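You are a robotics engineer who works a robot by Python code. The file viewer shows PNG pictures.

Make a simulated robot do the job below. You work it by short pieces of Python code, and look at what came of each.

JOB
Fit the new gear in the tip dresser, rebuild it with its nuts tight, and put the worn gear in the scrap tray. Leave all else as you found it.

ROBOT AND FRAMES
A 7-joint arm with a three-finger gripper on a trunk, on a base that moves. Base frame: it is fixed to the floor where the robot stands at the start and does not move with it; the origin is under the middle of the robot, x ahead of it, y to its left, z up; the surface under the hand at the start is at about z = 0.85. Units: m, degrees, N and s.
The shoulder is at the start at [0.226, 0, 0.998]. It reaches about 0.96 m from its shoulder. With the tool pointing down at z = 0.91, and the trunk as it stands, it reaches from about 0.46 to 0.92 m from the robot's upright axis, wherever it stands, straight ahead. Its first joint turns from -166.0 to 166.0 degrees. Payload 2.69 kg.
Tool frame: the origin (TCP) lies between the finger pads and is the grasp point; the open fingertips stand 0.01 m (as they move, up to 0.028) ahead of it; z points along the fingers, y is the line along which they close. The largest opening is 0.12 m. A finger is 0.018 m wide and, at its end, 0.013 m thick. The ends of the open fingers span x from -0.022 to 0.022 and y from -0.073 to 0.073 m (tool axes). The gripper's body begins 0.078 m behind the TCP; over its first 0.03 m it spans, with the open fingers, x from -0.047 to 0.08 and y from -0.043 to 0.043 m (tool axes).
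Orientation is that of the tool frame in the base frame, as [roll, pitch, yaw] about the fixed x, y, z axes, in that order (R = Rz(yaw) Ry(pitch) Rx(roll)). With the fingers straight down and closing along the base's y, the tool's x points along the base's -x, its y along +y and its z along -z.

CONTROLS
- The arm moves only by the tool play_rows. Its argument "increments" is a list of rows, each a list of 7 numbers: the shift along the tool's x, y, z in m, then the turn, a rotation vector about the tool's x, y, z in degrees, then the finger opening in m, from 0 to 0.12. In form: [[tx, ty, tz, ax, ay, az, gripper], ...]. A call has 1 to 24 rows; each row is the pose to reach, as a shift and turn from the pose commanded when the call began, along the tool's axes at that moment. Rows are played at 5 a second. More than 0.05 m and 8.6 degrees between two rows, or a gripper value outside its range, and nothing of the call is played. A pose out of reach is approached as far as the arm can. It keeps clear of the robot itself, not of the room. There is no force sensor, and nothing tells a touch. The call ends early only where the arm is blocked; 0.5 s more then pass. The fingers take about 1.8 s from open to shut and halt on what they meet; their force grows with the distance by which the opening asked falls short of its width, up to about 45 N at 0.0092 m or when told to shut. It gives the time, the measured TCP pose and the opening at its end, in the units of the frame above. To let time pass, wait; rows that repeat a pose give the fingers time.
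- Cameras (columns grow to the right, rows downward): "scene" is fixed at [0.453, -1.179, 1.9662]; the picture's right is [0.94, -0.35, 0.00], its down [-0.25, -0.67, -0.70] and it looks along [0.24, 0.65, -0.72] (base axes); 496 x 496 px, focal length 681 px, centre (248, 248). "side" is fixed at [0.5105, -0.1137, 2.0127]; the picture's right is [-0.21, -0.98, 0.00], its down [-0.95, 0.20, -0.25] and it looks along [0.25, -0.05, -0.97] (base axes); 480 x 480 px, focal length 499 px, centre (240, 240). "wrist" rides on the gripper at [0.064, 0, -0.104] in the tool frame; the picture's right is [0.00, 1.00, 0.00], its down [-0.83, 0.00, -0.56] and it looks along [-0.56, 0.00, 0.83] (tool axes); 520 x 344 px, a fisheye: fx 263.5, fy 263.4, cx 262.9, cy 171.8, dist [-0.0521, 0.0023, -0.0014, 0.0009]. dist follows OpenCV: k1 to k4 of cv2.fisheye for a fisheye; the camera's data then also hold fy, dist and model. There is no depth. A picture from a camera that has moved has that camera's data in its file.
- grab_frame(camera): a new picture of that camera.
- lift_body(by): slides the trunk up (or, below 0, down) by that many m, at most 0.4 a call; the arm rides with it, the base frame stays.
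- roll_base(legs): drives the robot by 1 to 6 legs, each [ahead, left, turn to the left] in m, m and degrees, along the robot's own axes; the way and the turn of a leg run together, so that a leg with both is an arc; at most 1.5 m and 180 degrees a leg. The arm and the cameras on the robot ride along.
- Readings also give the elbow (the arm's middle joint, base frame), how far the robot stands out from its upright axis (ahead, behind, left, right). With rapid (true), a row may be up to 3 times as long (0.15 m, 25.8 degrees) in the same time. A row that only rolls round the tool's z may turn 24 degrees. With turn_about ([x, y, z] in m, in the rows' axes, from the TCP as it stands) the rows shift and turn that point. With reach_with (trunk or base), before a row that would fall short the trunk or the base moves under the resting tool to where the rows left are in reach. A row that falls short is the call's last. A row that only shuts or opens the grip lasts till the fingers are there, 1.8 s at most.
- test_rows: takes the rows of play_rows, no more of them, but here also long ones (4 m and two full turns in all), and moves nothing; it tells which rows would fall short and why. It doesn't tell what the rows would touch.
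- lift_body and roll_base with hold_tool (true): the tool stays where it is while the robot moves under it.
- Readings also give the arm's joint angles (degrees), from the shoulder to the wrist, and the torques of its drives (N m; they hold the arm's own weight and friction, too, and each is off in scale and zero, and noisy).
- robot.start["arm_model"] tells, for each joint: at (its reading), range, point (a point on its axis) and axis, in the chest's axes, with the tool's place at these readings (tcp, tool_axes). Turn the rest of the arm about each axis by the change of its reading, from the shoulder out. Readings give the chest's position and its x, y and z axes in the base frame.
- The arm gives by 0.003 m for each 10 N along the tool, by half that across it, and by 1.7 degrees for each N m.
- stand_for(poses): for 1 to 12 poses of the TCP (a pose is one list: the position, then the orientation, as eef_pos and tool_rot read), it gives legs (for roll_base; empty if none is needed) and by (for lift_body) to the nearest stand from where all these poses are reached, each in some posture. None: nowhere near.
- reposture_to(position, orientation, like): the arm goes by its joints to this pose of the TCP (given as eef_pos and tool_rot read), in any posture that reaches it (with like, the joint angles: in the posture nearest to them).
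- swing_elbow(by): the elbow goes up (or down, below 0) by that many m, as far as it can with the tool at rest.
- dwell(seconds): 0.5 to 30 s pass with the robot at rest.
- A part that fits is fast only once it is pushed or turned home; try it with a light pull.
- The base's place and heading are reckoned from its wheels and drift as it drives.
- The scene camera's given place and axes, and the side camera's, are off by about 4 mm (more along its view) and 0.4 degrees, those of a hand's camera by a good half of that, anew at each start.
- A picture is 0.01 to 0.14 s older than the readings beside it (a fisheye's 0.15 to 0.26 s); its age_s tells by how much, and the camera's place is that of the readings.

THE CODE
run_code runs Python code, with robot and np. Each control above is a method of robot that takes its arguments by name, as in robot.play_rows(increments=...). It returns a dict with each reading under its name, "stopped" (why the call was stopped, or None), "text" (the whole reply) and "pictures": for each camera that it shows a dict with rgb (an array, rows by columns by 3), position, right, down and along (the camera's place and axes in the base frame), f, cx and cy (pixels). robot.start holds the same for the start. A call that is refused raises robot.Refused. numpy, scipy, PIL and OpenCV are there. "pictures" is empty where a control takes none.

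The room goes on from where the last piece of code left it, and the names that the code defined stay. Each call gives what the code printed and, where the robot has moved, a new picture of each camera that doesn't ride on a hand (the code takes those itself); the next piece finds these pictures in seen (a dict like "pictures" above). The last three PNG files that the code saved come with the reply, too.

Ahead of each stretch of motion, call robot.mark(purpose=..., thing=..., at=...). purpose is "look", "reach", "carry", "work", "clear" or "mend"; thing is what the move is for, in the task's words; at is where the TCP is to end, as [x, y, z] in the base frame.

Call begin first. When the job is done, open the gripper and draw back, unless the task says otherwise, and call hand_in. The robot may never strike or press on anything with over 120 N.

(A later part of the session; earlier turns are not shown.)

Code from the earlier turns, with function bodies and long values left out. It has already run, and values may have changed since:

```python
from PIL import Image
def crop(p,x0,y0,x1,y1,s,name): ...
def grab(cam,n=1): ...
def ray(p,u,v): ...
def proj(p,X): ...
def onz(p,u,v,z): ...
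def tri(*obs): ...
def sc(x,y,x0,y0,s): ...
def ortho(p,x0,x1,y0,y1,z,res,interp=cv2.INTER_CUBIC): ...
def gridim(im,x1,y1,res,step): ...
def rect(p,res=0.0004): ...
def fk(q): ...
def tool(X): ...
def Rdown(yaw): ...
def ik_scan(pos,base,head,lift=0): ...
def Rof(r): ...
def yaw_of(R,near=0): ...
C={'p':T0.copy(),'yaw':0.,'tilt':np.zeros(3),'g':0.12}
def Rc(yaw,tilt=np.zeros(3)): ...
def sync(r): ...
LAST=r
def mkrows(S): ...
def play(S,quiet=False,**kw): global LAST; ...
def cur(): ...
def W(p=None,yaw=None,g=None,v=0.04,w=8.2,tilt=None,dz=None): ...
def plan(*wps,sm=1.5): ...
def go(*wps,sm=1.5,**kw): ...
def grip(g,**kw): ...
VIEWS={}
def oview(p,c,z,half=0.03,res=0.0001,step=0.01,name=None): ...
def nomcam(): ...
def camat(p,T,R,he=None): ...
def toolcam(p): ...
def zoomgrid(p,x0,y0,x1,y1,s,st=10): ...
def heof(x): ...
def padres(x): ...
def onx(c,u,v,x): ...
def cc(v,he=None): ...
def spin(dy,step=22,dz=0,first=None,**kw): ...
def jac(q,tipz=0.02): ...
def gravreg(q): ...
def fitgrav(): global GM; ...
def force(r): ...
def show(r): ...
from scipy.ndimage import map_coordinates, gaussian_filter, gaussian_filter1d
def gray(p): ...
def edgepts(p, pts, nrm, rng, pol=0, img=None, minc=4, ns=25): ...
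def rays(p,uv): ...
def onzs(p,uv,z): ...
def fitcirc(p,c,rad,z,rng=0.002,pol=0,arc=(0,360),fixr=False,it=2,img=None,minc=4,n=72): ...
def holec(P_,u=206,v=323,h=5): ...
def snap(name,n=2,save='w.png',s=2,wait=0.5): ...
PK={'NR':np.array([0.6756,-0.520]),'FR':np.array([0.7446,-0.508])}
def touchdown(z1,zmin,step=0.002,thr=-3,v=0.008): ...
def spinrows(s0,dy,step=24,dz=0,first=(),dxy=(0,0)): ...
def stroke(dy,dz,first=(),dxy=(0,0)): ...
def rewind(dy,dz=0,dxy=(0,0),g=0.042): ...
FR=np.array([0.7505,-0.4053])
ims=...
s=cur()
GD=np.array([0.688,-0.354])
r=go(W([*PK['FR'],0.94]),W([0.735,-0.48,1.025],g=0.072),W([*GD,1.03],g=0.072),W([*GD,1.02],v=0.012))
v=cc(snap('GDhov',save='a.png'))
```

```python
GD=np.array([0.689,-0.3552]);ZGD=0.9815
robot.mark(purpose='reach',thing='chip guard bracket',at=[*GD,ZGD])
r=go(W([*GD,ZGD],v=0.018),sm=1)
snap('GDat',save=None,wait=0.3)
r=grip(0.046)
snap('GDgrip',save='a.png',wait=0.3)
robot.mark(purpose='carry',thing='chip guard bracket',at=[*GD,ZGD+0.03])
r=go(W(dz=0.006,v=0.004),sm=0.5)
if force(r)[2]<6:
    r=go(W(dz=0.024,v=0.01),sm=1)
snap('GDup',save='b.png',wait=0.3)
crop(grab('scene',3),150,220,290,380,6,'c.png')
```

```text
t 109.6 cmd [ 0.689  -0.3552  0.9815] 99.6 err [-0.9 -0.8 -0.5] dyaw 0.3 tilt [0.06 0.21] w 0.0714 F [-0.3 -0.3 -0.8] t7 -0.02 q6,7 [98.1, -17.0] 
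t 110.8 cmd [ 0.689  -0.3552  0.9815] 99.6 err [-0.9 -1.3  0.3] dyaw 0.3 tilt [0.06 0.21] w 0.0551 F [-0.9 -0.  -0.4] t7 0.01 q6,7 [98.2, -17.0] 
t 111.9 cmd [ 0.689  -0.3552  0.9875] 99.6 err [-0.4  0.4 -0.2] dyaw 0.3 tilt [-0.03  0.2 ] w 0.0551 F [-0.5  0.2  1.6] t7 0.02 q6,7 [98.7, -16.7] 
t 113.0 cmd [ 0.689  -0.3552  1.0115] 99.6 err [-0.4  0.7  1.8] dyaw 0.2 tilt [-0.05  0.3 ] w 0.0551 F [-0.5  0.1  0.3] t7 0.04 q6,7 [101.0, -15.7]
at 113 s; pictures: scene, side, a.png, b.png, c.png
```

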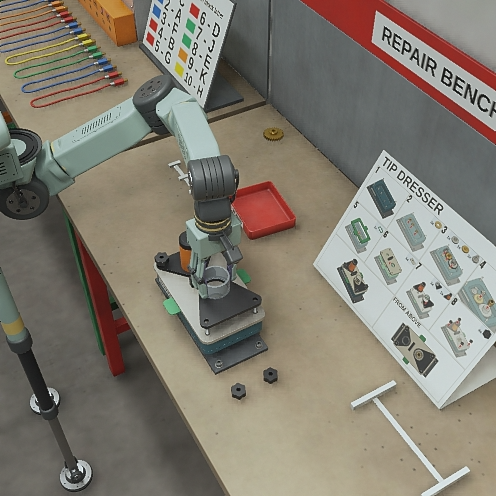

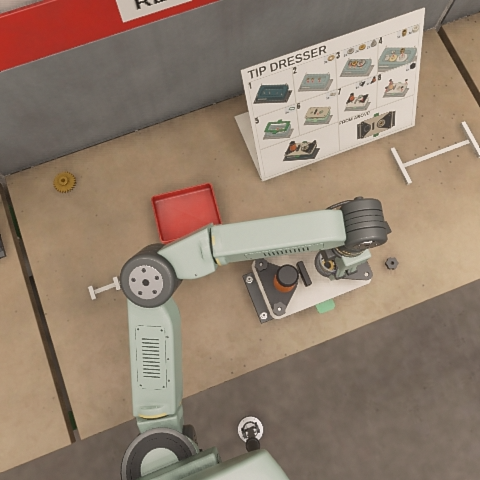

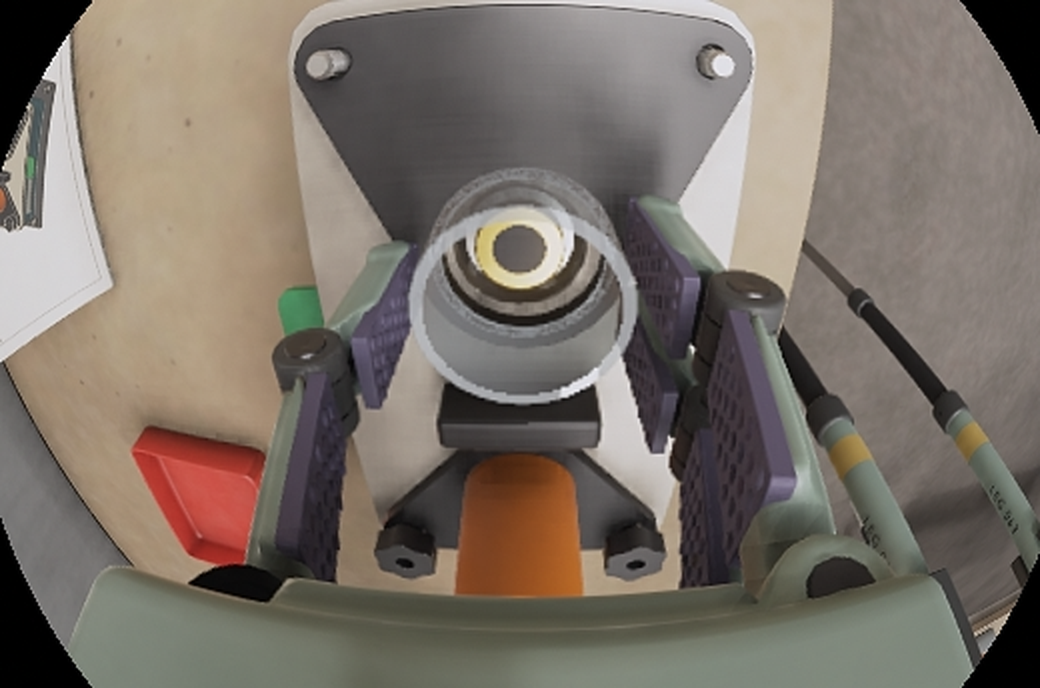

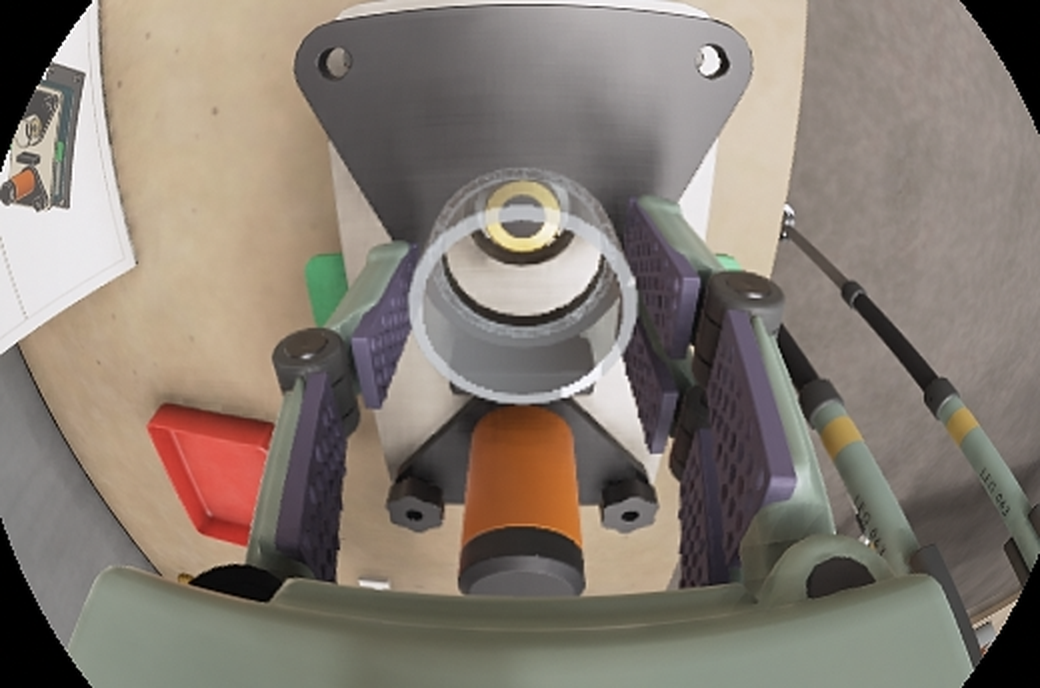

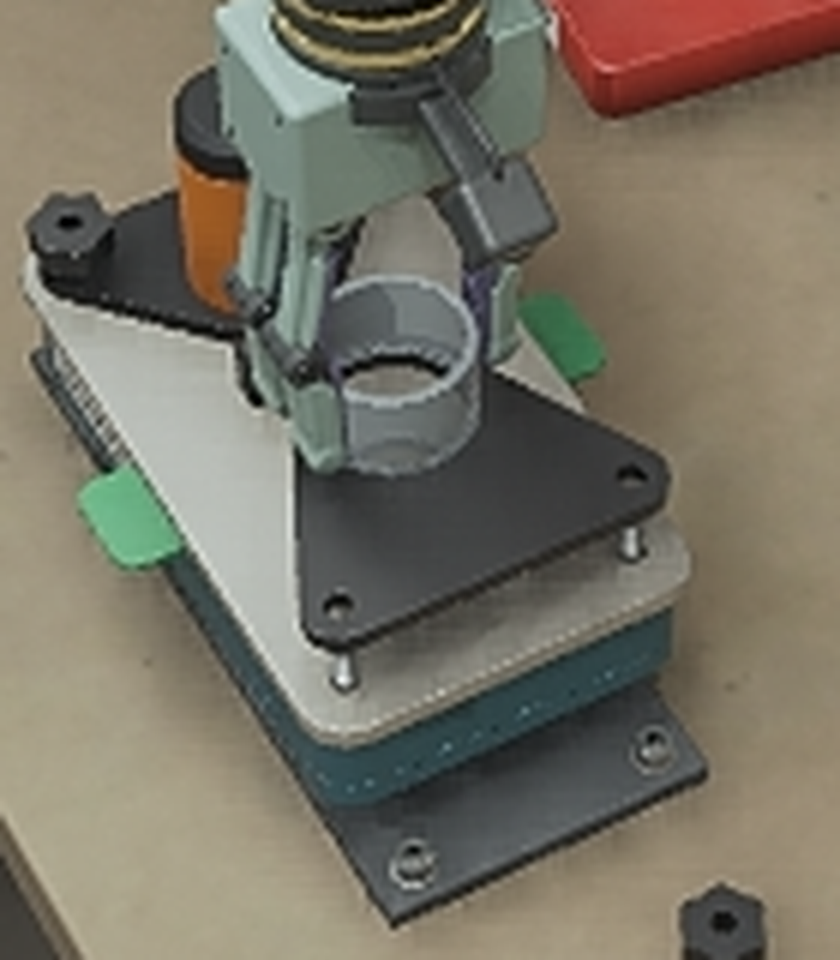

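```python
U=np.array([np.cos(np.radians(9.6)),np.sin(np.radians(9.6))]);V=np.array([-U[1],U[0]])
PK['GD']=GD+0.175*U-0.01*V
robot.mark(purpose='carry',thing='chip guard bracket',at=[*PK['GD'],0.895])
r=go(W([*(GD+0.03*U),1.016],v=0.03),W([*PK['GD'],1.005],v=0.035),W([*PK['GD'],0.915],v=0.03),W([*PK['GD'],0.8975],v=0.009))
while force(r)[2]>-2.0 and C['p'][2]>0.886: r=go(W(dz=-0.0025,v=0.01),sm=0.001)
snap('GDpk',save='a.png');
```

```text
t 115.7 cmd [ 0.8632 -0.3359  0.8975] 99.6 err [0.8 0.6 0.8] dyaw 0.3 tilt [0.06 0.21] w 0.0551 F [-1.  -0.2 -0.6] t7 -0.07 q6,7 [95.8, 7.9] 
t 116.2 cmd [ 0.8632 -0.3359  0.895 ] 99.6 err [0.5 0.2 3.3] dyaw 0.3 tilt [0.08 0.12] w 0.0551 F [-0.9 -0.3 -3.3] t7 0.03 q6,7 [95.8, 7.8]
at 116 s; pictures: scene, side, a.png
```

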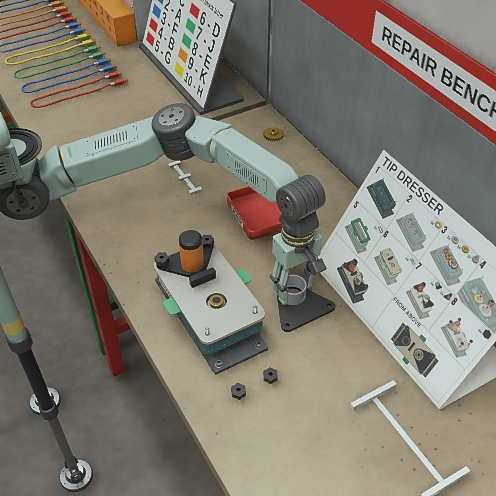

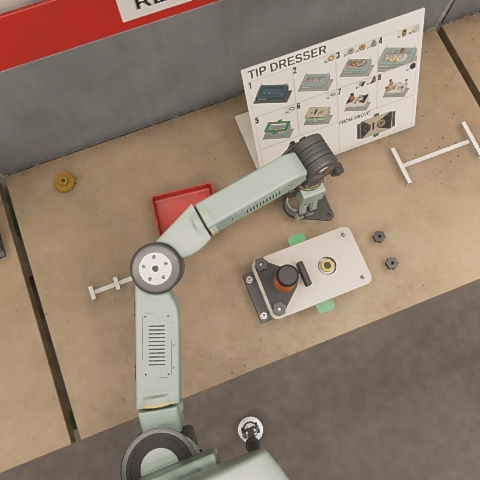

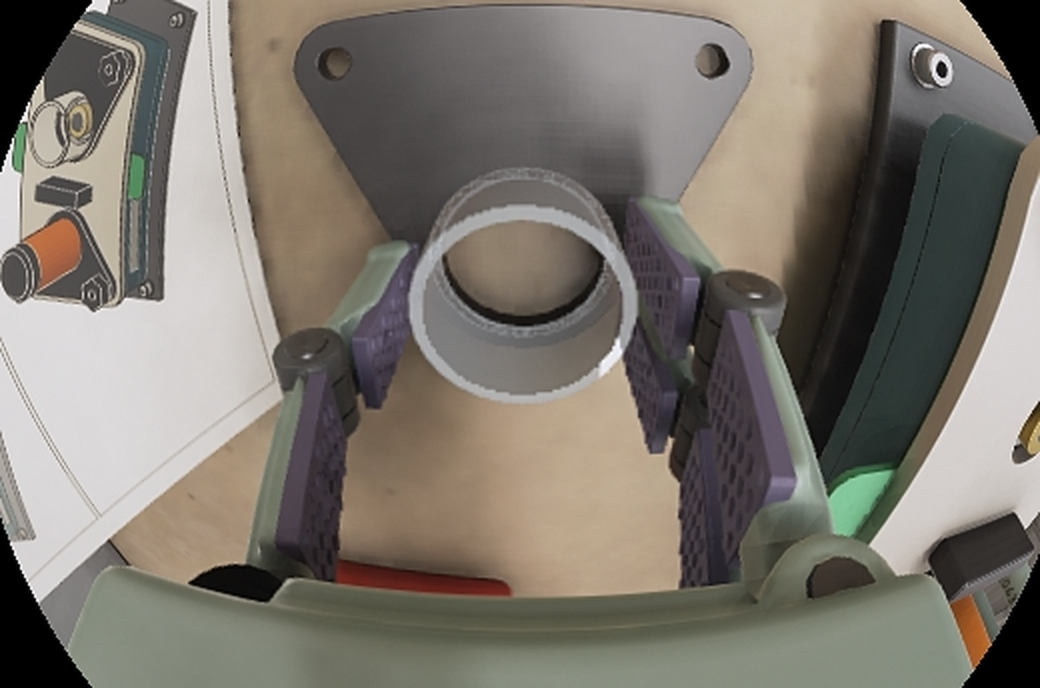

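```python
p=VIEWS['FRfree'];c=toolcam(p)
Image.fromarray(np.hstack([zoomgrid(VIEWS['NRpk0'],120,110,250,300,4),zoomgrid(VIEWS['NRpk0'],275,90,425,280,4)])).save('a.png')
print('thumb',[onx(c,u,v,.009) for u,v in [(169.5,176),(168,196),(150,240),(136,280)]])
print('pair',[onx(c,u,v,.022) for u,v in [(357,147),(356,166),(380,205),(407,266)]])
a,b=cc(VIEWS['GDhov']),cc(VIEWS['GDup'])
for nm,uv,z in [('FL',(207.5,249.5),.9595),('NL',(313,249.5),.9595)]: print(nm,onz(a,*uv,z),onz(a,*uv,.9575))
Image.fromarray(np.hstack([zoomgrid(VIEWS['GDhov'],185,185,335,305,6)])).save('b.png')
for sh in ([0,0,.001],[0,0,.002],[0,0,.003],[0,0,.005],[0,0,.008],[.001,0,0],[.002,0,0],[.003,0,0],[.005,0,0]):
    try: robot.play_rows(increments=[sh+[0,0,23,.046],[0,0,-.5,0,0,23,.046]])
    except robot.Refused as e: print(sh,e)
```

```text
thumb [array([ 0.009 , -0.0342, -0.0259]), array([ 0.009 , -0.0311, -0.038 ]), array([ 0.009 , -0.0311, -0.0585]), array([ 0.009 , -0.0309, -0.0727])]
pair [array([ 0.022 ,  0.034 , -0.0265]), array([ 0.022 ,  0.0294, -0.0393]), array([ 0.022 ,  0.0304, -0.058 ]), array([ 0.022 ,  0.03  , -0.0779])]
FL [ 0.7162 -0.211   0.9595] [ 0.7165 -0.2085  0.9575]
NL [ 0.6141 -0.2289  0.9595] [ 0.613  -0.2266  0.9575]
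[0, 0, 0.001] row 2 steps farther than a row can; nothing moved
[0, 0, 0.002] row 1 steps farther than a row can; nothing moved
[0, 0, 0.003] row 1 steps farther than a row can; nothing moved
[0, 0, 0.005] row 1 steps farther than a row can; nothing moved
[0, 0, 0.008] row 1 steps farther than a row can; nothing moved
[0.001, 0, 0] row 2 steps farther than a row can; nothing moved
[0.002, 0, 0] row 2 steps farther than a row can; nothing moved
[0.003, 0, 0] row 1 steps farther than a row can; nothing moved
[0.005, 0, 0] row 1 steps farther than a row can; nothing moved
at 116 s; pictures: scene, side, a.png, b.png
```

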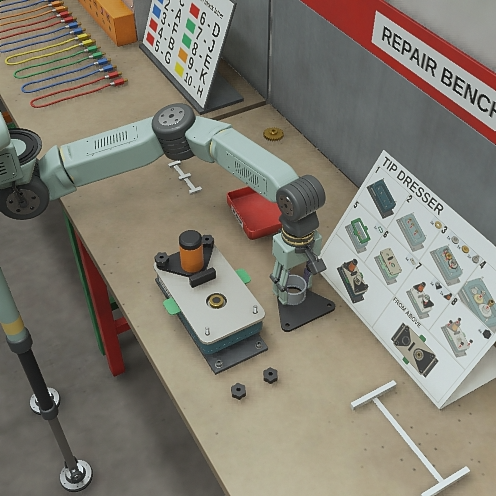

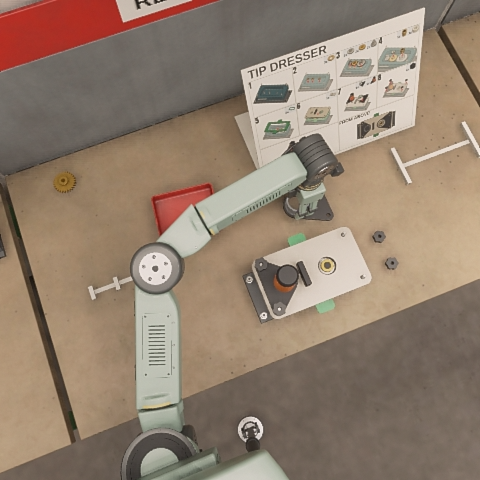

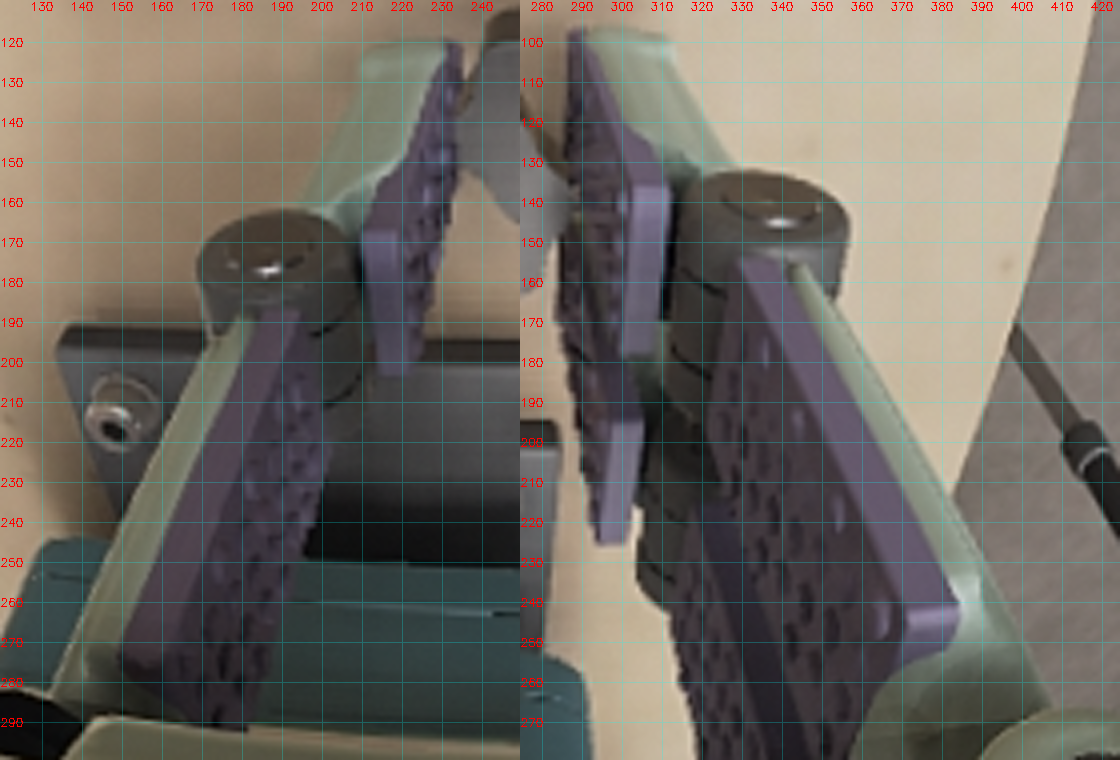

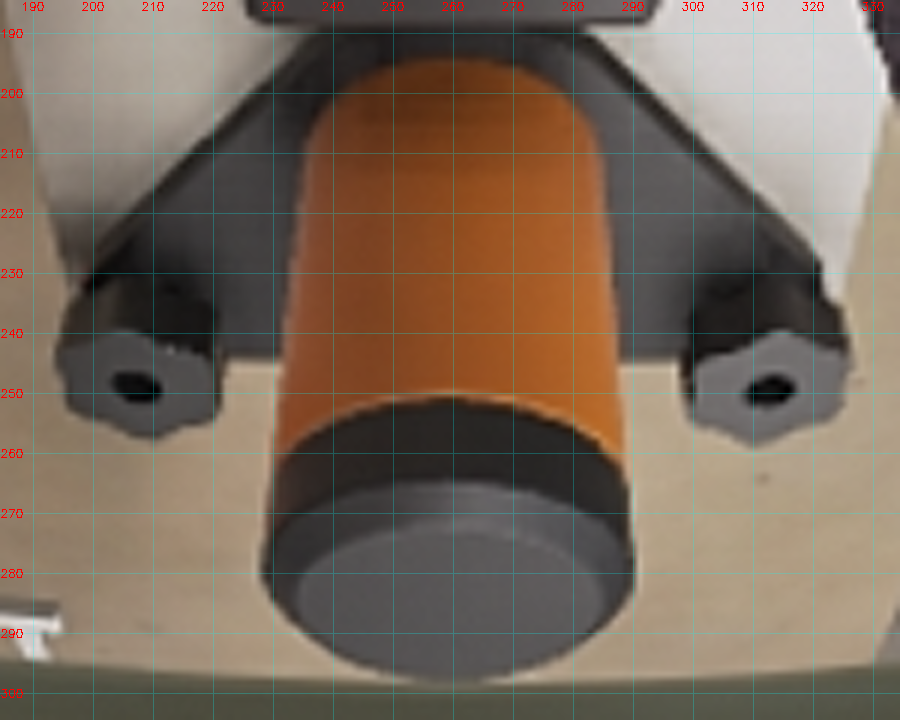

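```python
robot.mark(purpose='clear',thing='chip guard bracket',at=[*PK['GD'],0.96])
s=cur();s[2]=0.8963;s[7]=0.072
r=play([s],quiet=True);r=grip(0.072,quiet=True) if r['grip_width']<0.066 else r
snap('GDparked',save=None,wait=0.3)
FL=np.array([0.7168,-0.2081]);NL=np.array([0.6137,-0.2259]);MO=(FL+NL)/2-0.0348*V
aFL=(FL-MO)/np.linalg.norm(FL-MO);aNL=(NL-MO)/np.linalg.norm(NL-MO)
robot.mark(purpose='reach',thing='far left nut',at=[*(FL+0.007*aFL),0.995])
S=plan(W([*PK['GD'],0.965],80),W([0.83,-0.26,1.0],20,g=0.038),W([*(FL+0.05*aFL),1.003],-40,g=0.038),W([*(FL+0.007*aFL),0.998],-66,v=0.02))
print(len(S),robot.test_rows(increments=mkrows(S[:24]))['text'])
r=play(S)
v=cc(snap('FLlow',save='a.png'))
for z in (0.957,0.9595):
    a=fitcirc(v,FL,0.0045,z,pol=1,rng=0.003);print(a['c'],a['r'],a['n'],a['px'])
oview(v,FL,0.957,name='b.png');
```

```text
22 every row is in reach
t 121.7 cmd [ 0.7219 -0.2033  0.998 ] -66.0 err [-0.1 -0.8 -0.4] dyaw 0.1 tilt [ 0.13 -0.05] w 0.038 F [-0.1  0.  -0.2] t7 -0.02 q6,7 [106.5, 153.2] 
[ 0.7154 -0.2096] 0.00227675901907278 36 [246.2391 131.2248]
[ 0.7131 -0.2085] 0.003991367630571651 47 [243.2425 129.895 ]
at 122 s; pictures: scene, side, a.png, b.png
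```

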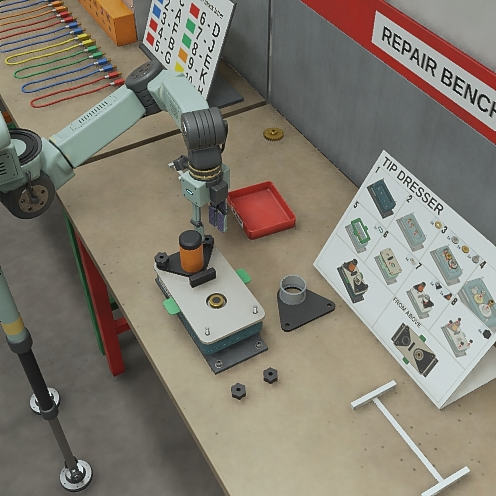

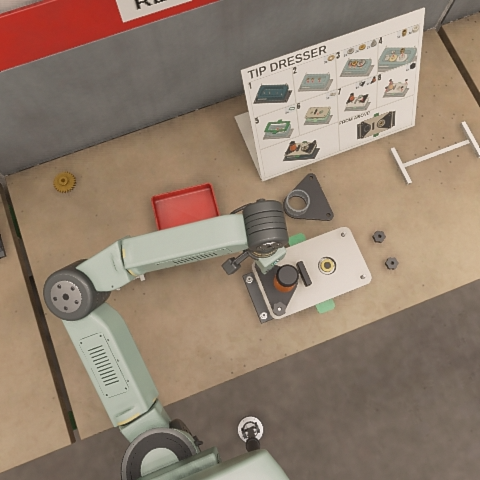

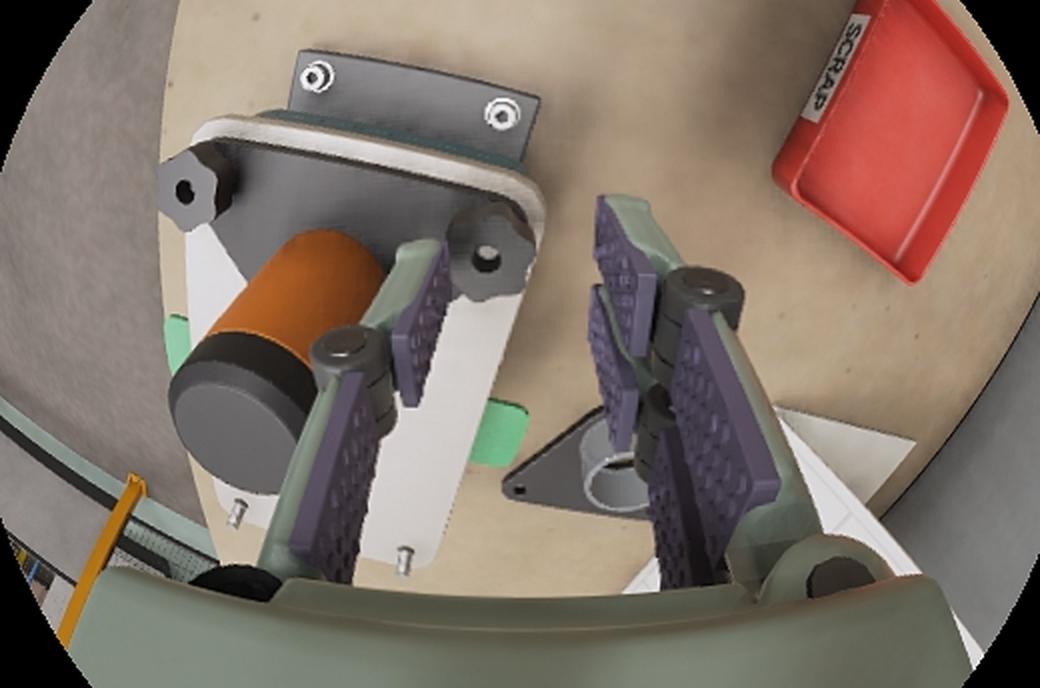

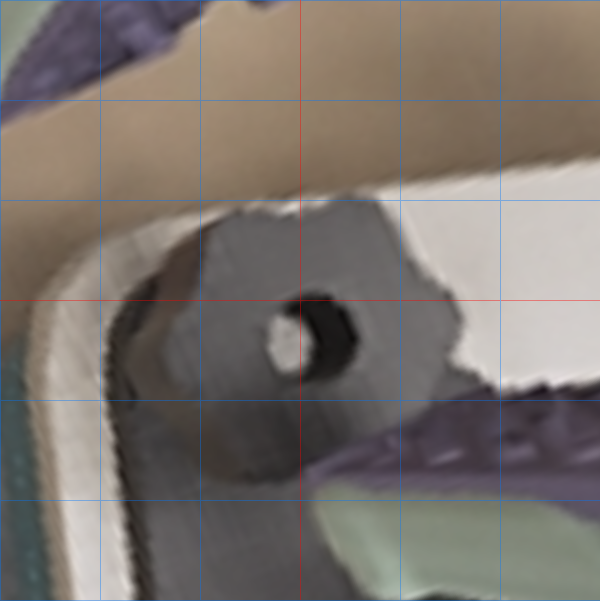

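```python
v=cc(VIEWS['FLlow'])
FLm=onz(v,243.3,129.7,0.957)[:2];NLm=onz(v,92.2,95.2,0.957)[:2];print(FLm,NLm,np.linalg.norm(FLm-NLm))
for z in (1.017,1.02,1.023):
    a=fitcirc(v,onz(v,123,212,z),0.019,z,pol=-1,rng=0.003,it=3,arc=(20,200),minc=2);print(z,a['c'],a['r'],a['n'],np.linalg.norm(a['c']-FLm),np.linalg.norm(a['c']-NLm))
oview(v,(0.668,-0.252),1.02,half=0.04,name='b.png')
FL=FLm+[0.0003,-0.0003]
robot.mark(purpose='reach',thing='far left nut',at=[*FL,0.9755])
r=go(W([*(FL+0.002*aFL),0.991],-72,v=0.008),W([*(FL+0.002*aFL),0.9755],-76,v=0.01),sm=0.7)
v=cc(snap('FLat',save='a.png'))
a=fitcirc(v,FL,0.0045,0.957,pol=1,rng=0.002,arc=(190,380));print(a['c'],a['r'],a['n'],a['px'])
```

```text
[ 0.7133 -0.2094] [ 0.6076 -0.2235] 0.10672348007898262
1.017 [ 0.6653 -0.2532] 0.024123484395130318 48 0.06498361528285472 0.06494082659000366
1.02 [ 0.6664 -0.2494] 0.02327087988421105 47 0.06168524763363142 0.06431226539377476
1.023 [ 0.6675 -0.2457] 0.022438793238618984 49 0.05845214038391811 0.06395613686459105
t 122.9 cmd [ 0.7151 -0.2083  0.9755] -76.0 err [-1.6  0.1  0.9] dyaw 0.0 tilt [ 0.32 -0.02] w 0.038 F [-0.1  0.2  0.8] t7 -0.05 q6,7 [105.9, 160.7] 
[ 0.7119 -0.2029] 0.010292972721374324 17 [256.7558 132.7186]
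at 123 s; pictures: scene, side, b.png, a.png
```

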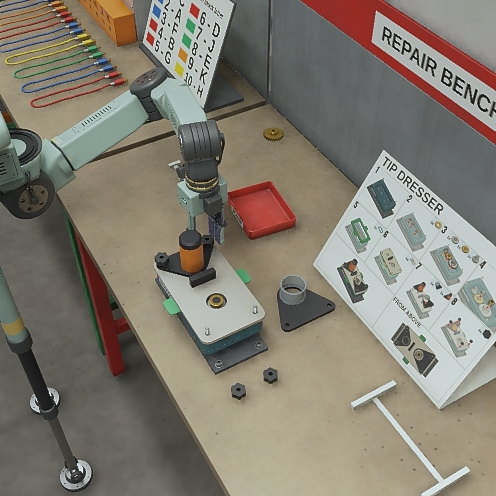

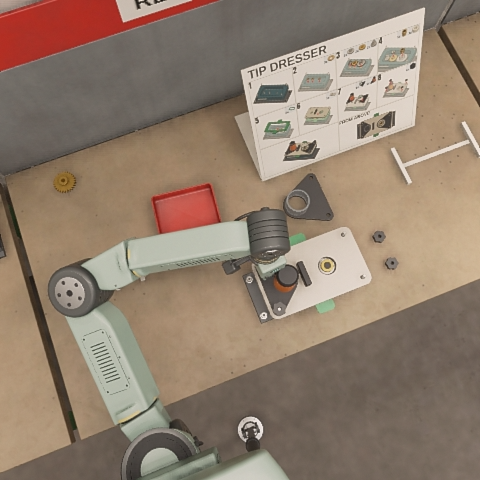

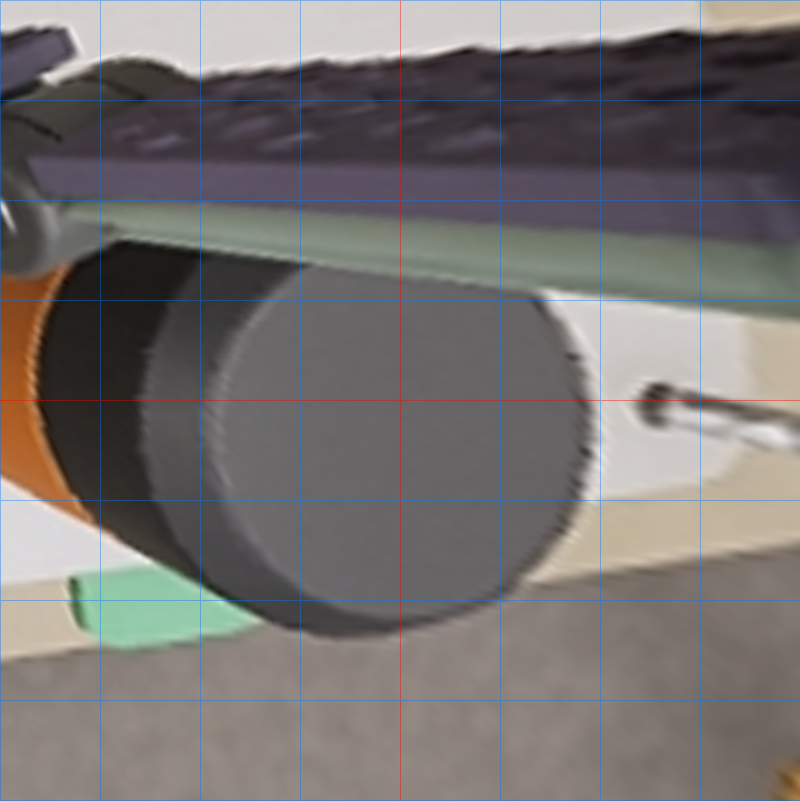

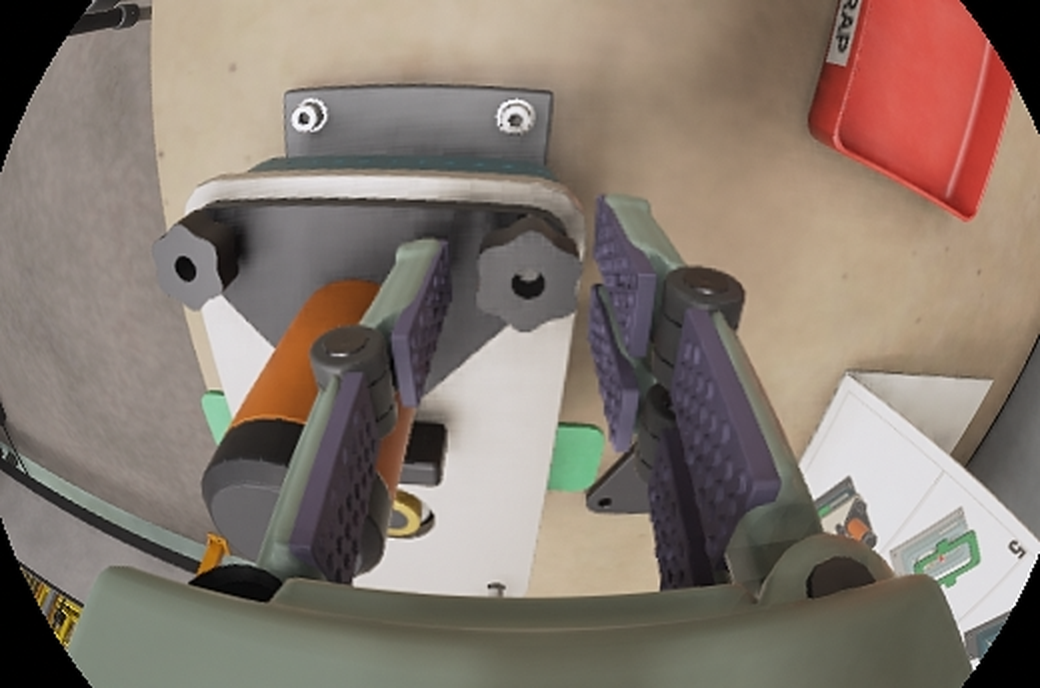

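```python
def nutoff(v,seat=(261.0,144.0)):
    # hole centre of the nut between the fingers -> its place in the base frame (relative to the commanded pose)
    w=cc(v);z=float(v['C']['p'][2])-0.016;G=gray(v)
    best=None
    for du in np.arange(-9,9.1,.5):
        for dv in np.arange(-9,9.1,.5):
            a=np.radians(np.arange(-20,201,10));u0,v0=seat[0]+du,seat[1]+dv
            f=lambda k:map_coordinates(G,[v0+k*7.4*np.sin(a),u0+k*8.4*np.cos(a)],order=1)
            sc_=np.sqrt(np.clip(f(1.13)-f(0.87),0,None)).mean()
            if best is None or sc_>best[0]: best=(sc_,u0,v0)
    return onz(w,best[1],best[2],z)[:2]-onz(w,*seat,z)[:2],best[1:]
for n in ['FLat','FRo88','FRo-72','FRo253','FRat','NRat']: print(n,nutoff(VIEWS[n]))
FL=C['p'][:2]+nutoff(VIEWS['FLat'])[0]*0.8
robot.mark(purpose='work',thing='far left nut',at=[*FL,0.98])
s=cur();s[:2]=FL;r=play([s],quiet=True)
r=grip(0)
r=play(spinrows(cur(),32,23.9,0.0001,(5,16)));F1=force(r)
snap('FL32',save='a.png',wait=0.3)
if np.linalg.norm(F1)<12:
    r=play(spinrows(cur(),124,23.9,0.00035));snap('FL156',save='b.png',wait=0.3)
```

```text
FLat (array([0.0009, 0.0017]), (np.float64(263.5), np.float64(141.5)))
FRo88 (array([ 0.0013, -0.0003]), (np.float64(258.5), np.float64(143.5)))
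FRo-72 (array([ 0.0001, -0.0003]), (np.float64(261.0), np.float64(144.5)))
FRo253 (array([ 0.0002, -0.0001]), (np.float64(261.5), np.float64(144.0)))
FRat (array([-0.0004, -0.0013]), (np.float64(259.5), np.float64(146.0)))
NRat (array([-0.0002, -0.0003]), (np.float64(260.5), np.float64(144.5)))
t 124.3 cmd [ 0.7158 -0.207   0.9755] -76.0 err [-0.2  0.7  0.8] dyaw 0.1 tilt [ 0.24 -0.15] w 0.0288 F [-1.3  0.2  0.4] t7 -0.01 q6,7 [106.0, 160.9] 
t 125.3 cmd [ 0.7158 -0.207   0.9756] -44.0 err [-0.8 -0.6  2.7] dyaw 0.2 tilt [ 0.14 -0.14] w 0.0288 F [-0.4  2.8 -1.4] t7 -0.05 q6,7 [101.3, 130.8] 
t 126.9 cmd [ 0.7158 -0.207   0.976 ] 80.0 err [ 1.3 -2.2  1.1] dyaw 0.0 tilt [ 0.32 -0.46] w 0.0279 F [-8.5  8.  -0.6] t7 -0.07 q6,7 [97.5, 8.9]
at 127 s; pictures: scene, side, a.png, b.png
```

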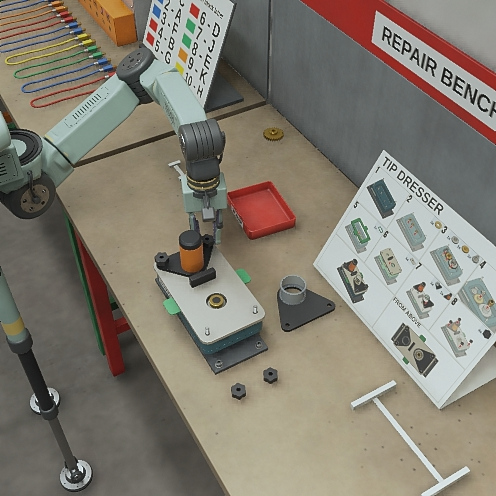

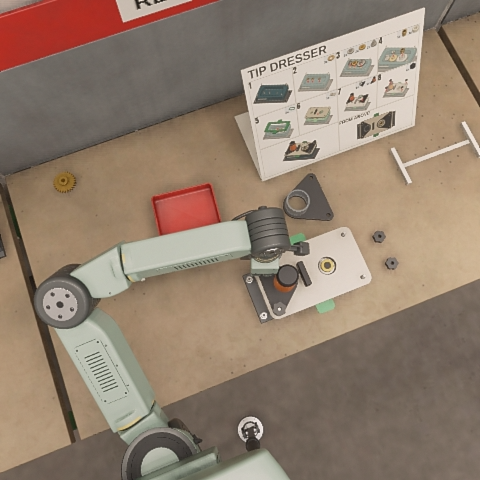

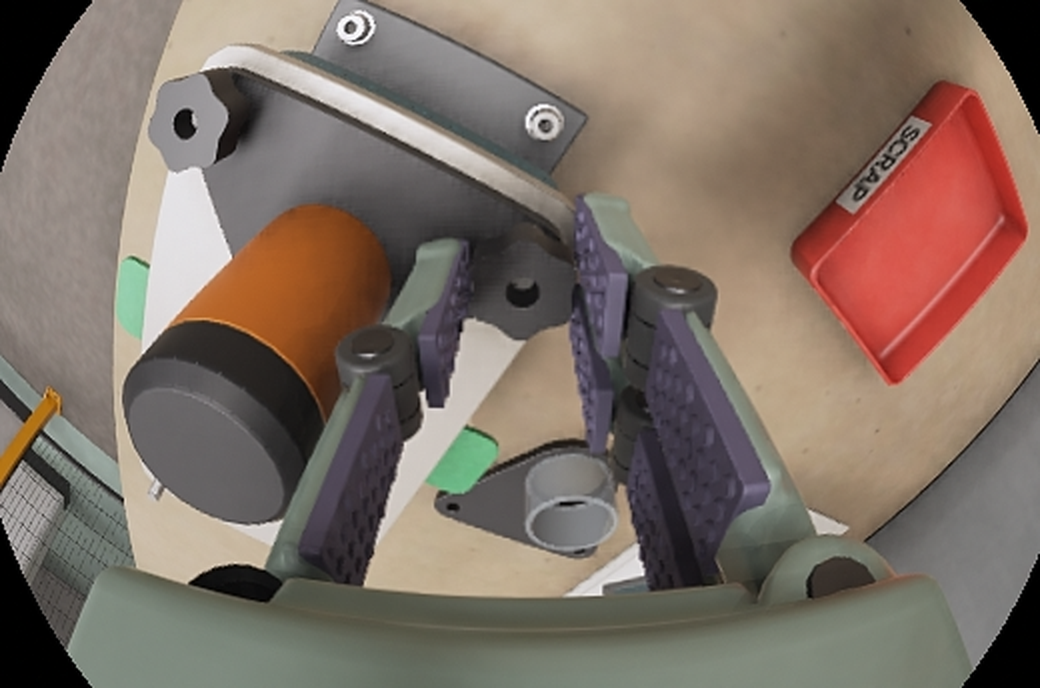

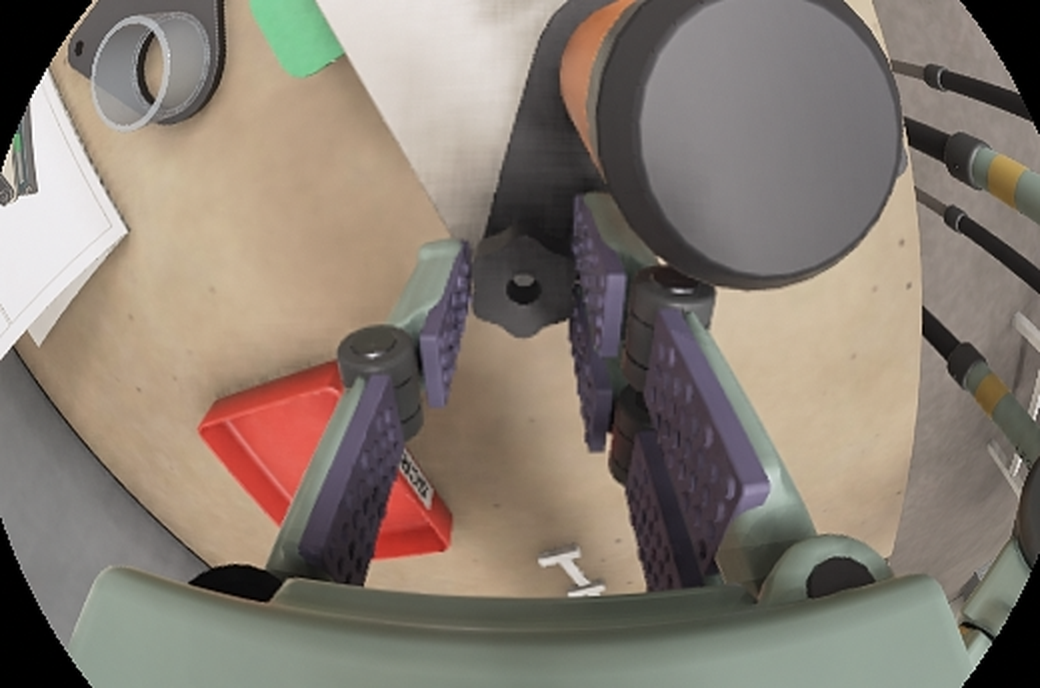

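```python
GO=0.038
def rewind2(yaw1,c1,away,dz=0,g=GO):
    s=cur();s[7]=g;c0=s[:2].copy();S=spinrows(s,yaw1-s[3],23.9,dz,(),np.array(c1)-c0)
    n=len(S)
    for i,q in enumerate(S):
        q[:2]+=away*0.002*min(1,(i+1)/1.6,(n-1-i)/1.6)
    return play(S,quiet=True)
cA=FL.copy()
r=grip(GO);o,px=nutoff(snap('FLoB',save='a.png',wait=0.3));print(o,px)
cB=C['p'][:2]+o
r=rewind2(-76,cA,aFL);show(r);o,px=nutoff(snap('FLoA',save='b.png',wait=0.4));print(o,px)
```

```text
t 127.6 cmd [ 0.7158 -0.207   0.976 ] 80.0 err [-1.2  1.2  0.8] dyaw 0.2 tilt [0.03 0.2 ] w 0.0379 F [-0.8  0.3 -0.2] t7 0.03 q6,7 [97.9, 8.7] 
[ 0.0023 -0.003 ] (np.float64(255.5), np.float64(139.5))
t 129.4 cmd [ 0.7158 -0.207   0.976 ] -76.0 err [-0.3  0.2  0.8] dyaw 0.1 tilt [-0.22  0.05] w 0.0379 F [-0.2  0.3 -0.1] t7 -0.02 q6,7 [104.4, 161.8] 
[ 0.0001 -0.0015] (np.float64(260.5), np.float64(146.5))
at 129 s; pictures: scene, side, a.png, b.png
```

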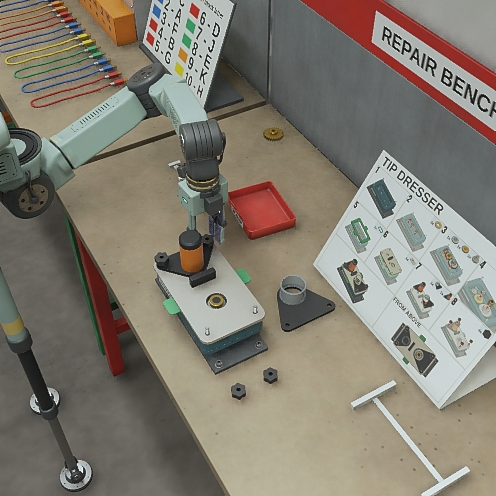

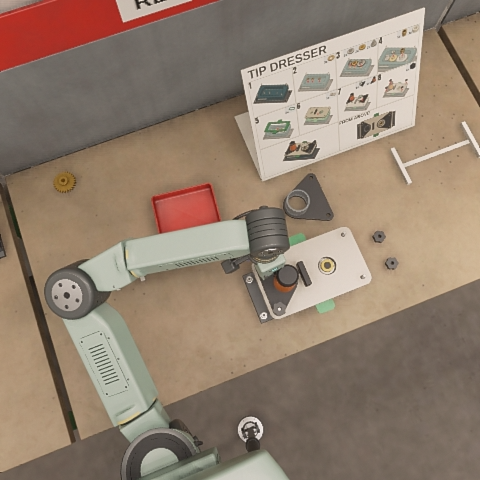

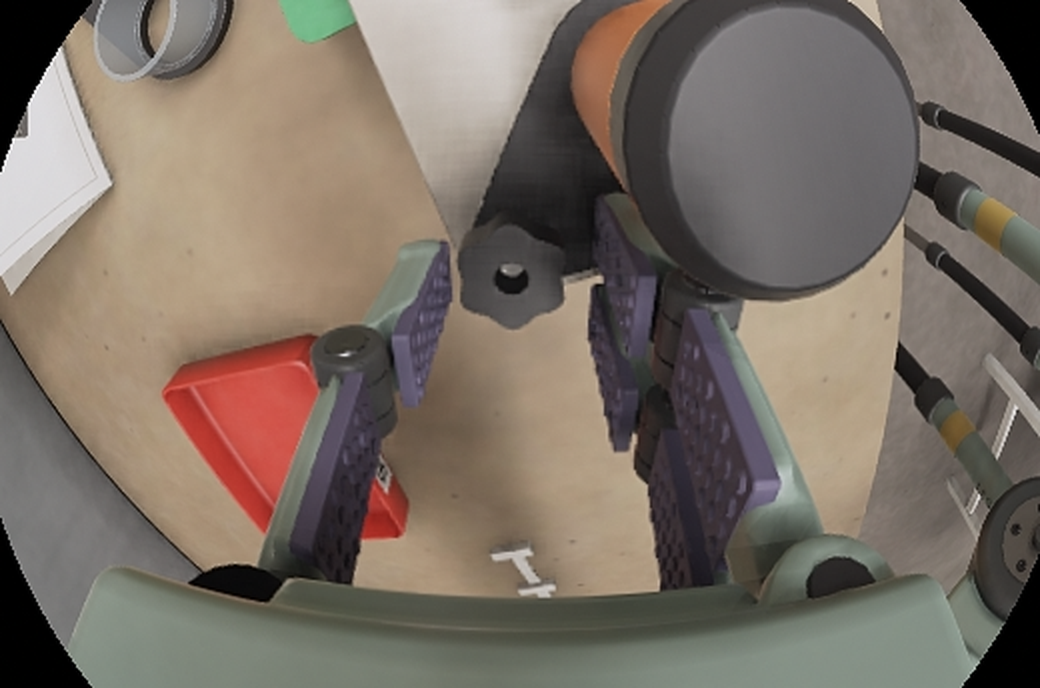

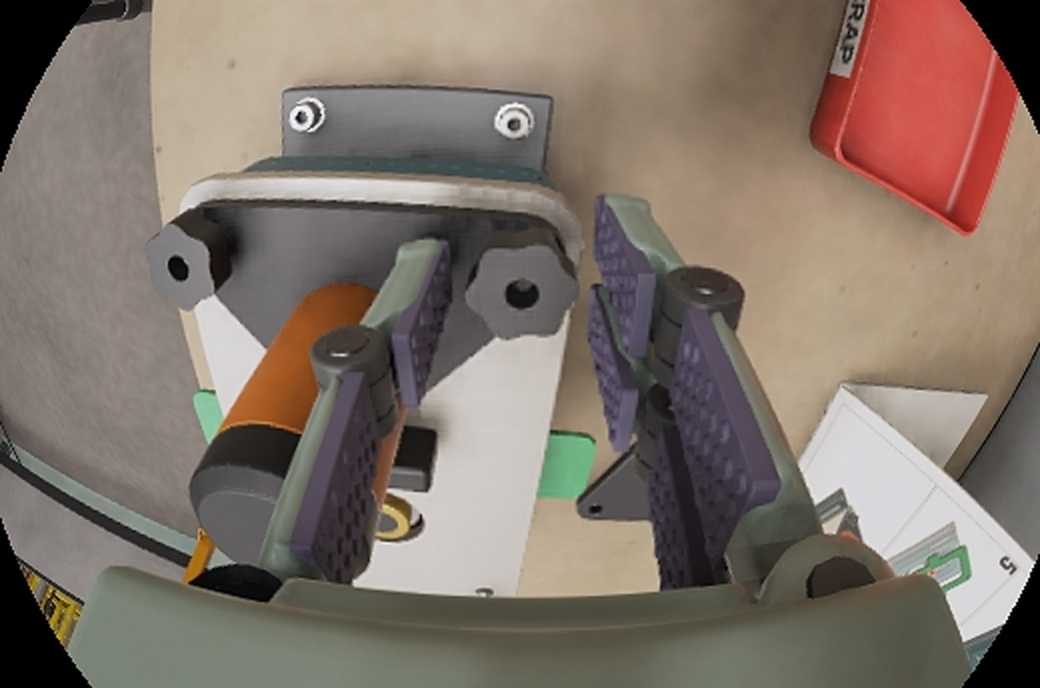

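```python
n=snap('FLoA2',save=None,wait=0)
print(n['age_s'],nutoff(n))
Image.fromarray(np.vstack([zoomgrid(VIEWS[k],70,30,330,170,4) for k in ['FLoA','FLoA2']])).save('a.png')
```

```text
0.193 (array([ 0.0001, -0.0015]), (np.float64(260.5), np.float64(146.5)))
at 129 s; pictures: a.png
```

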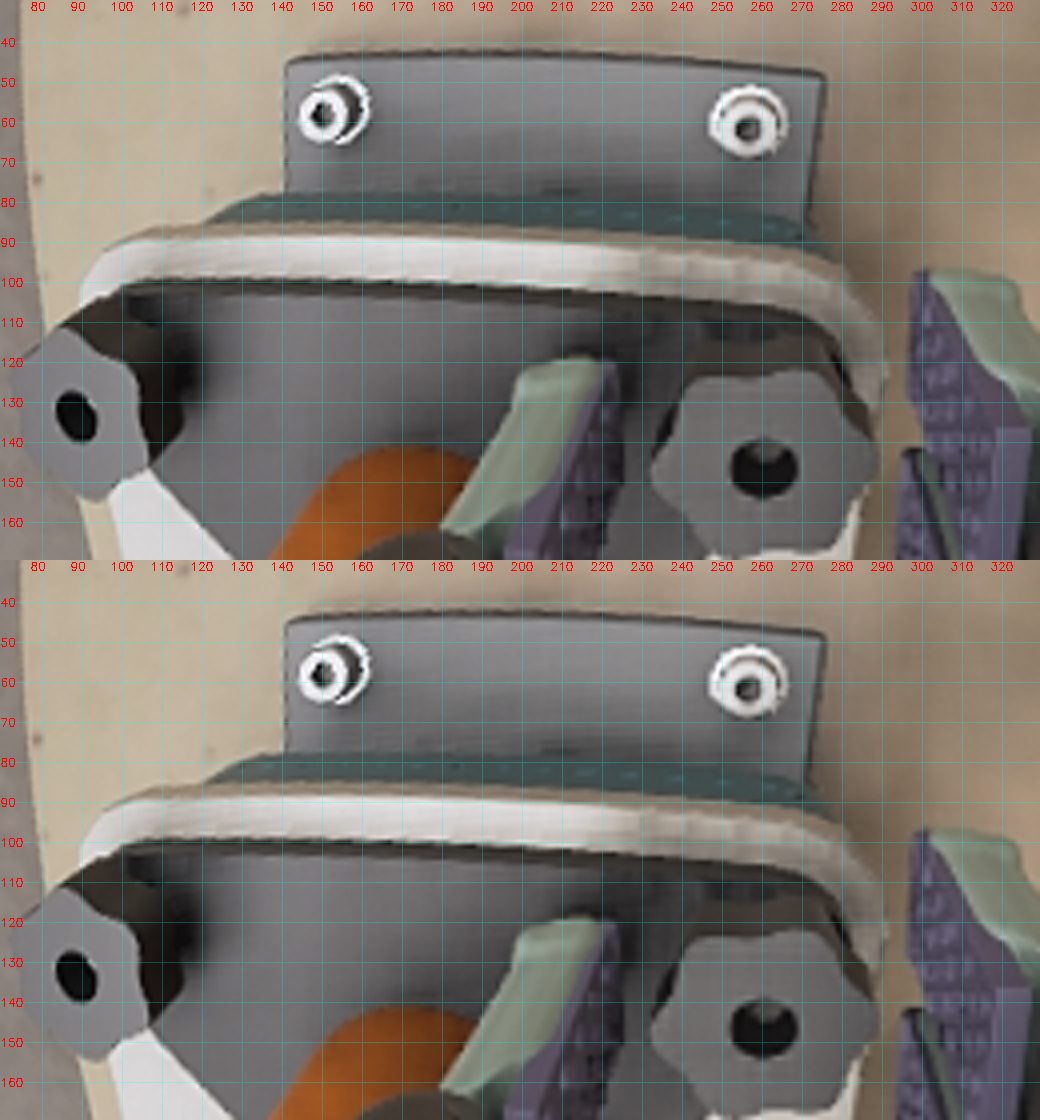

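```python
def snap(name,n=2,save='w.png',s=2,wait=0):
    p=grab('wrist',n)
    p['T']=np.array(LAST['eef_pos']);p['R']=Rof(LAST);p['w']=LAST['grip_width'];p['C']={k:np.copy(v) for k,v in C.items()};p['q']=LAST['joint angles'];p['chest']=LAST['chest position'];VIEWS[name]=p
    if save: crop(p,0,0,520,344,s,save)
    return p
def go(*wps,sm=1.5,settle=0,**kw):
    S=plan(*wps,sm=sm)
    if settle: S=np.vstack([S]+[S[-1:]]*settle)
    return play(S,**kw)
s=cur();s[3]=-83;print(robot.test_rows(increments=mkrows([s]))['text'])
cA=np.array([0.7161,-0.2080]);cB=np.array([0.7178,-0.2095]);tot=156
robot.mark(purpose='work',thing='far left nut',at=[*cB,0.98])
for k in range(4):
    a=80-C['yaw'];r=stroke(a,a/360*0.001,dxy=cB-C['p'][:2]);tot+=a
    F=force(r)
    r=grip(GO,quiet=True);o,px=nutoff(snap('FLb%d'%k,n=1,save=None));print(tot,'B',o,px)
    if np.linalg.norm(o)<0.003: cB=cB+0.6*o
    r=rewind2(-83,cA,aFL);print('q7',r['joint angles'][6],force(r))
    o,px=nutoff(snap('FLa%d'%k,n=1,save=None));print('A',o,px)
snap('FLx',save='a.png');
```

```text
every row is in reach
t 132.0 cmd [ 0.7178 -0.2095  0.9764] 80.0 err [-0.6 -0.4  0.4] dyaw -0.0 tilt [0.12 0.08] w 0.0277 F [ 2.4  0.9 -0.6] t7 -0.09 q6,7 [96.7, 9.5] 
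312.0 B [0.0001 0.0006] (np.float64(261.0), np.float64(145.0))
q7 168.1 [ 0.1149  0.1802 -0.0871]
A [ 0.0003 -0.0005] (np.float64(261.5), np.float64(145.0))
t 137.4 cmd [ 0.7179 -0.2092  0.9768] 80.0 err [-0.8 -0.3  1.5] dyaw -0.1 tilt [ 0.18 -0.13] w 0.028 F [ 0.3  1.7 -0. ] t7 0.01 q6,7 [98.3, 8.8] 
475.0 B [-0.0006 -0.0002] (np.float64(262.0), np.float64(143.5))
q7 168.9 [-0.5832  0.4568  0.0187]
A [-0.0003  0.0003] (np.float64(260.5), np.float64(143.5))
t 142.5 cmd [ 0.7175 -0.2093  0.9773] 80.0 err [-1.4 -0.1  0.4] dyaw 0.2 tilt [0.23 0.16] w 0.028 F [-1.3 -3.4 -2.2] t7 -0.02 q6,7 [96.8, 9.5] 
638.0 B [0.0007 0.0011] (np.float64(260.0), np.float64(146.0))
q7 167.9 [0.0841 0.3183 0.5329]
A [ 0.0001 -0.0009] (np.float64(261.0), np.float64(145.5))
t 147.5 cmd [ 0.7179 -0.2086  0.9777] 80.0 err [-0.4 -0.3  1.2] dyaw 0.1 tilt [ 0.08 -0.12] w 0.0274 F [ 2.3  1.3 -0.9] t7 0.0 q6,7 [98.2, 8.9] 
801.0 B [-0.0013  0.0002] (np.float64(263.5), np.float64(144.0))
q7 168.5 [-0.5151 -0.0627 -0.2835]
A [ 0.     -0.0003] (np.float64(261.0), np.float64(144.5))
at 150 s; pictures: scene, side, a.png
```

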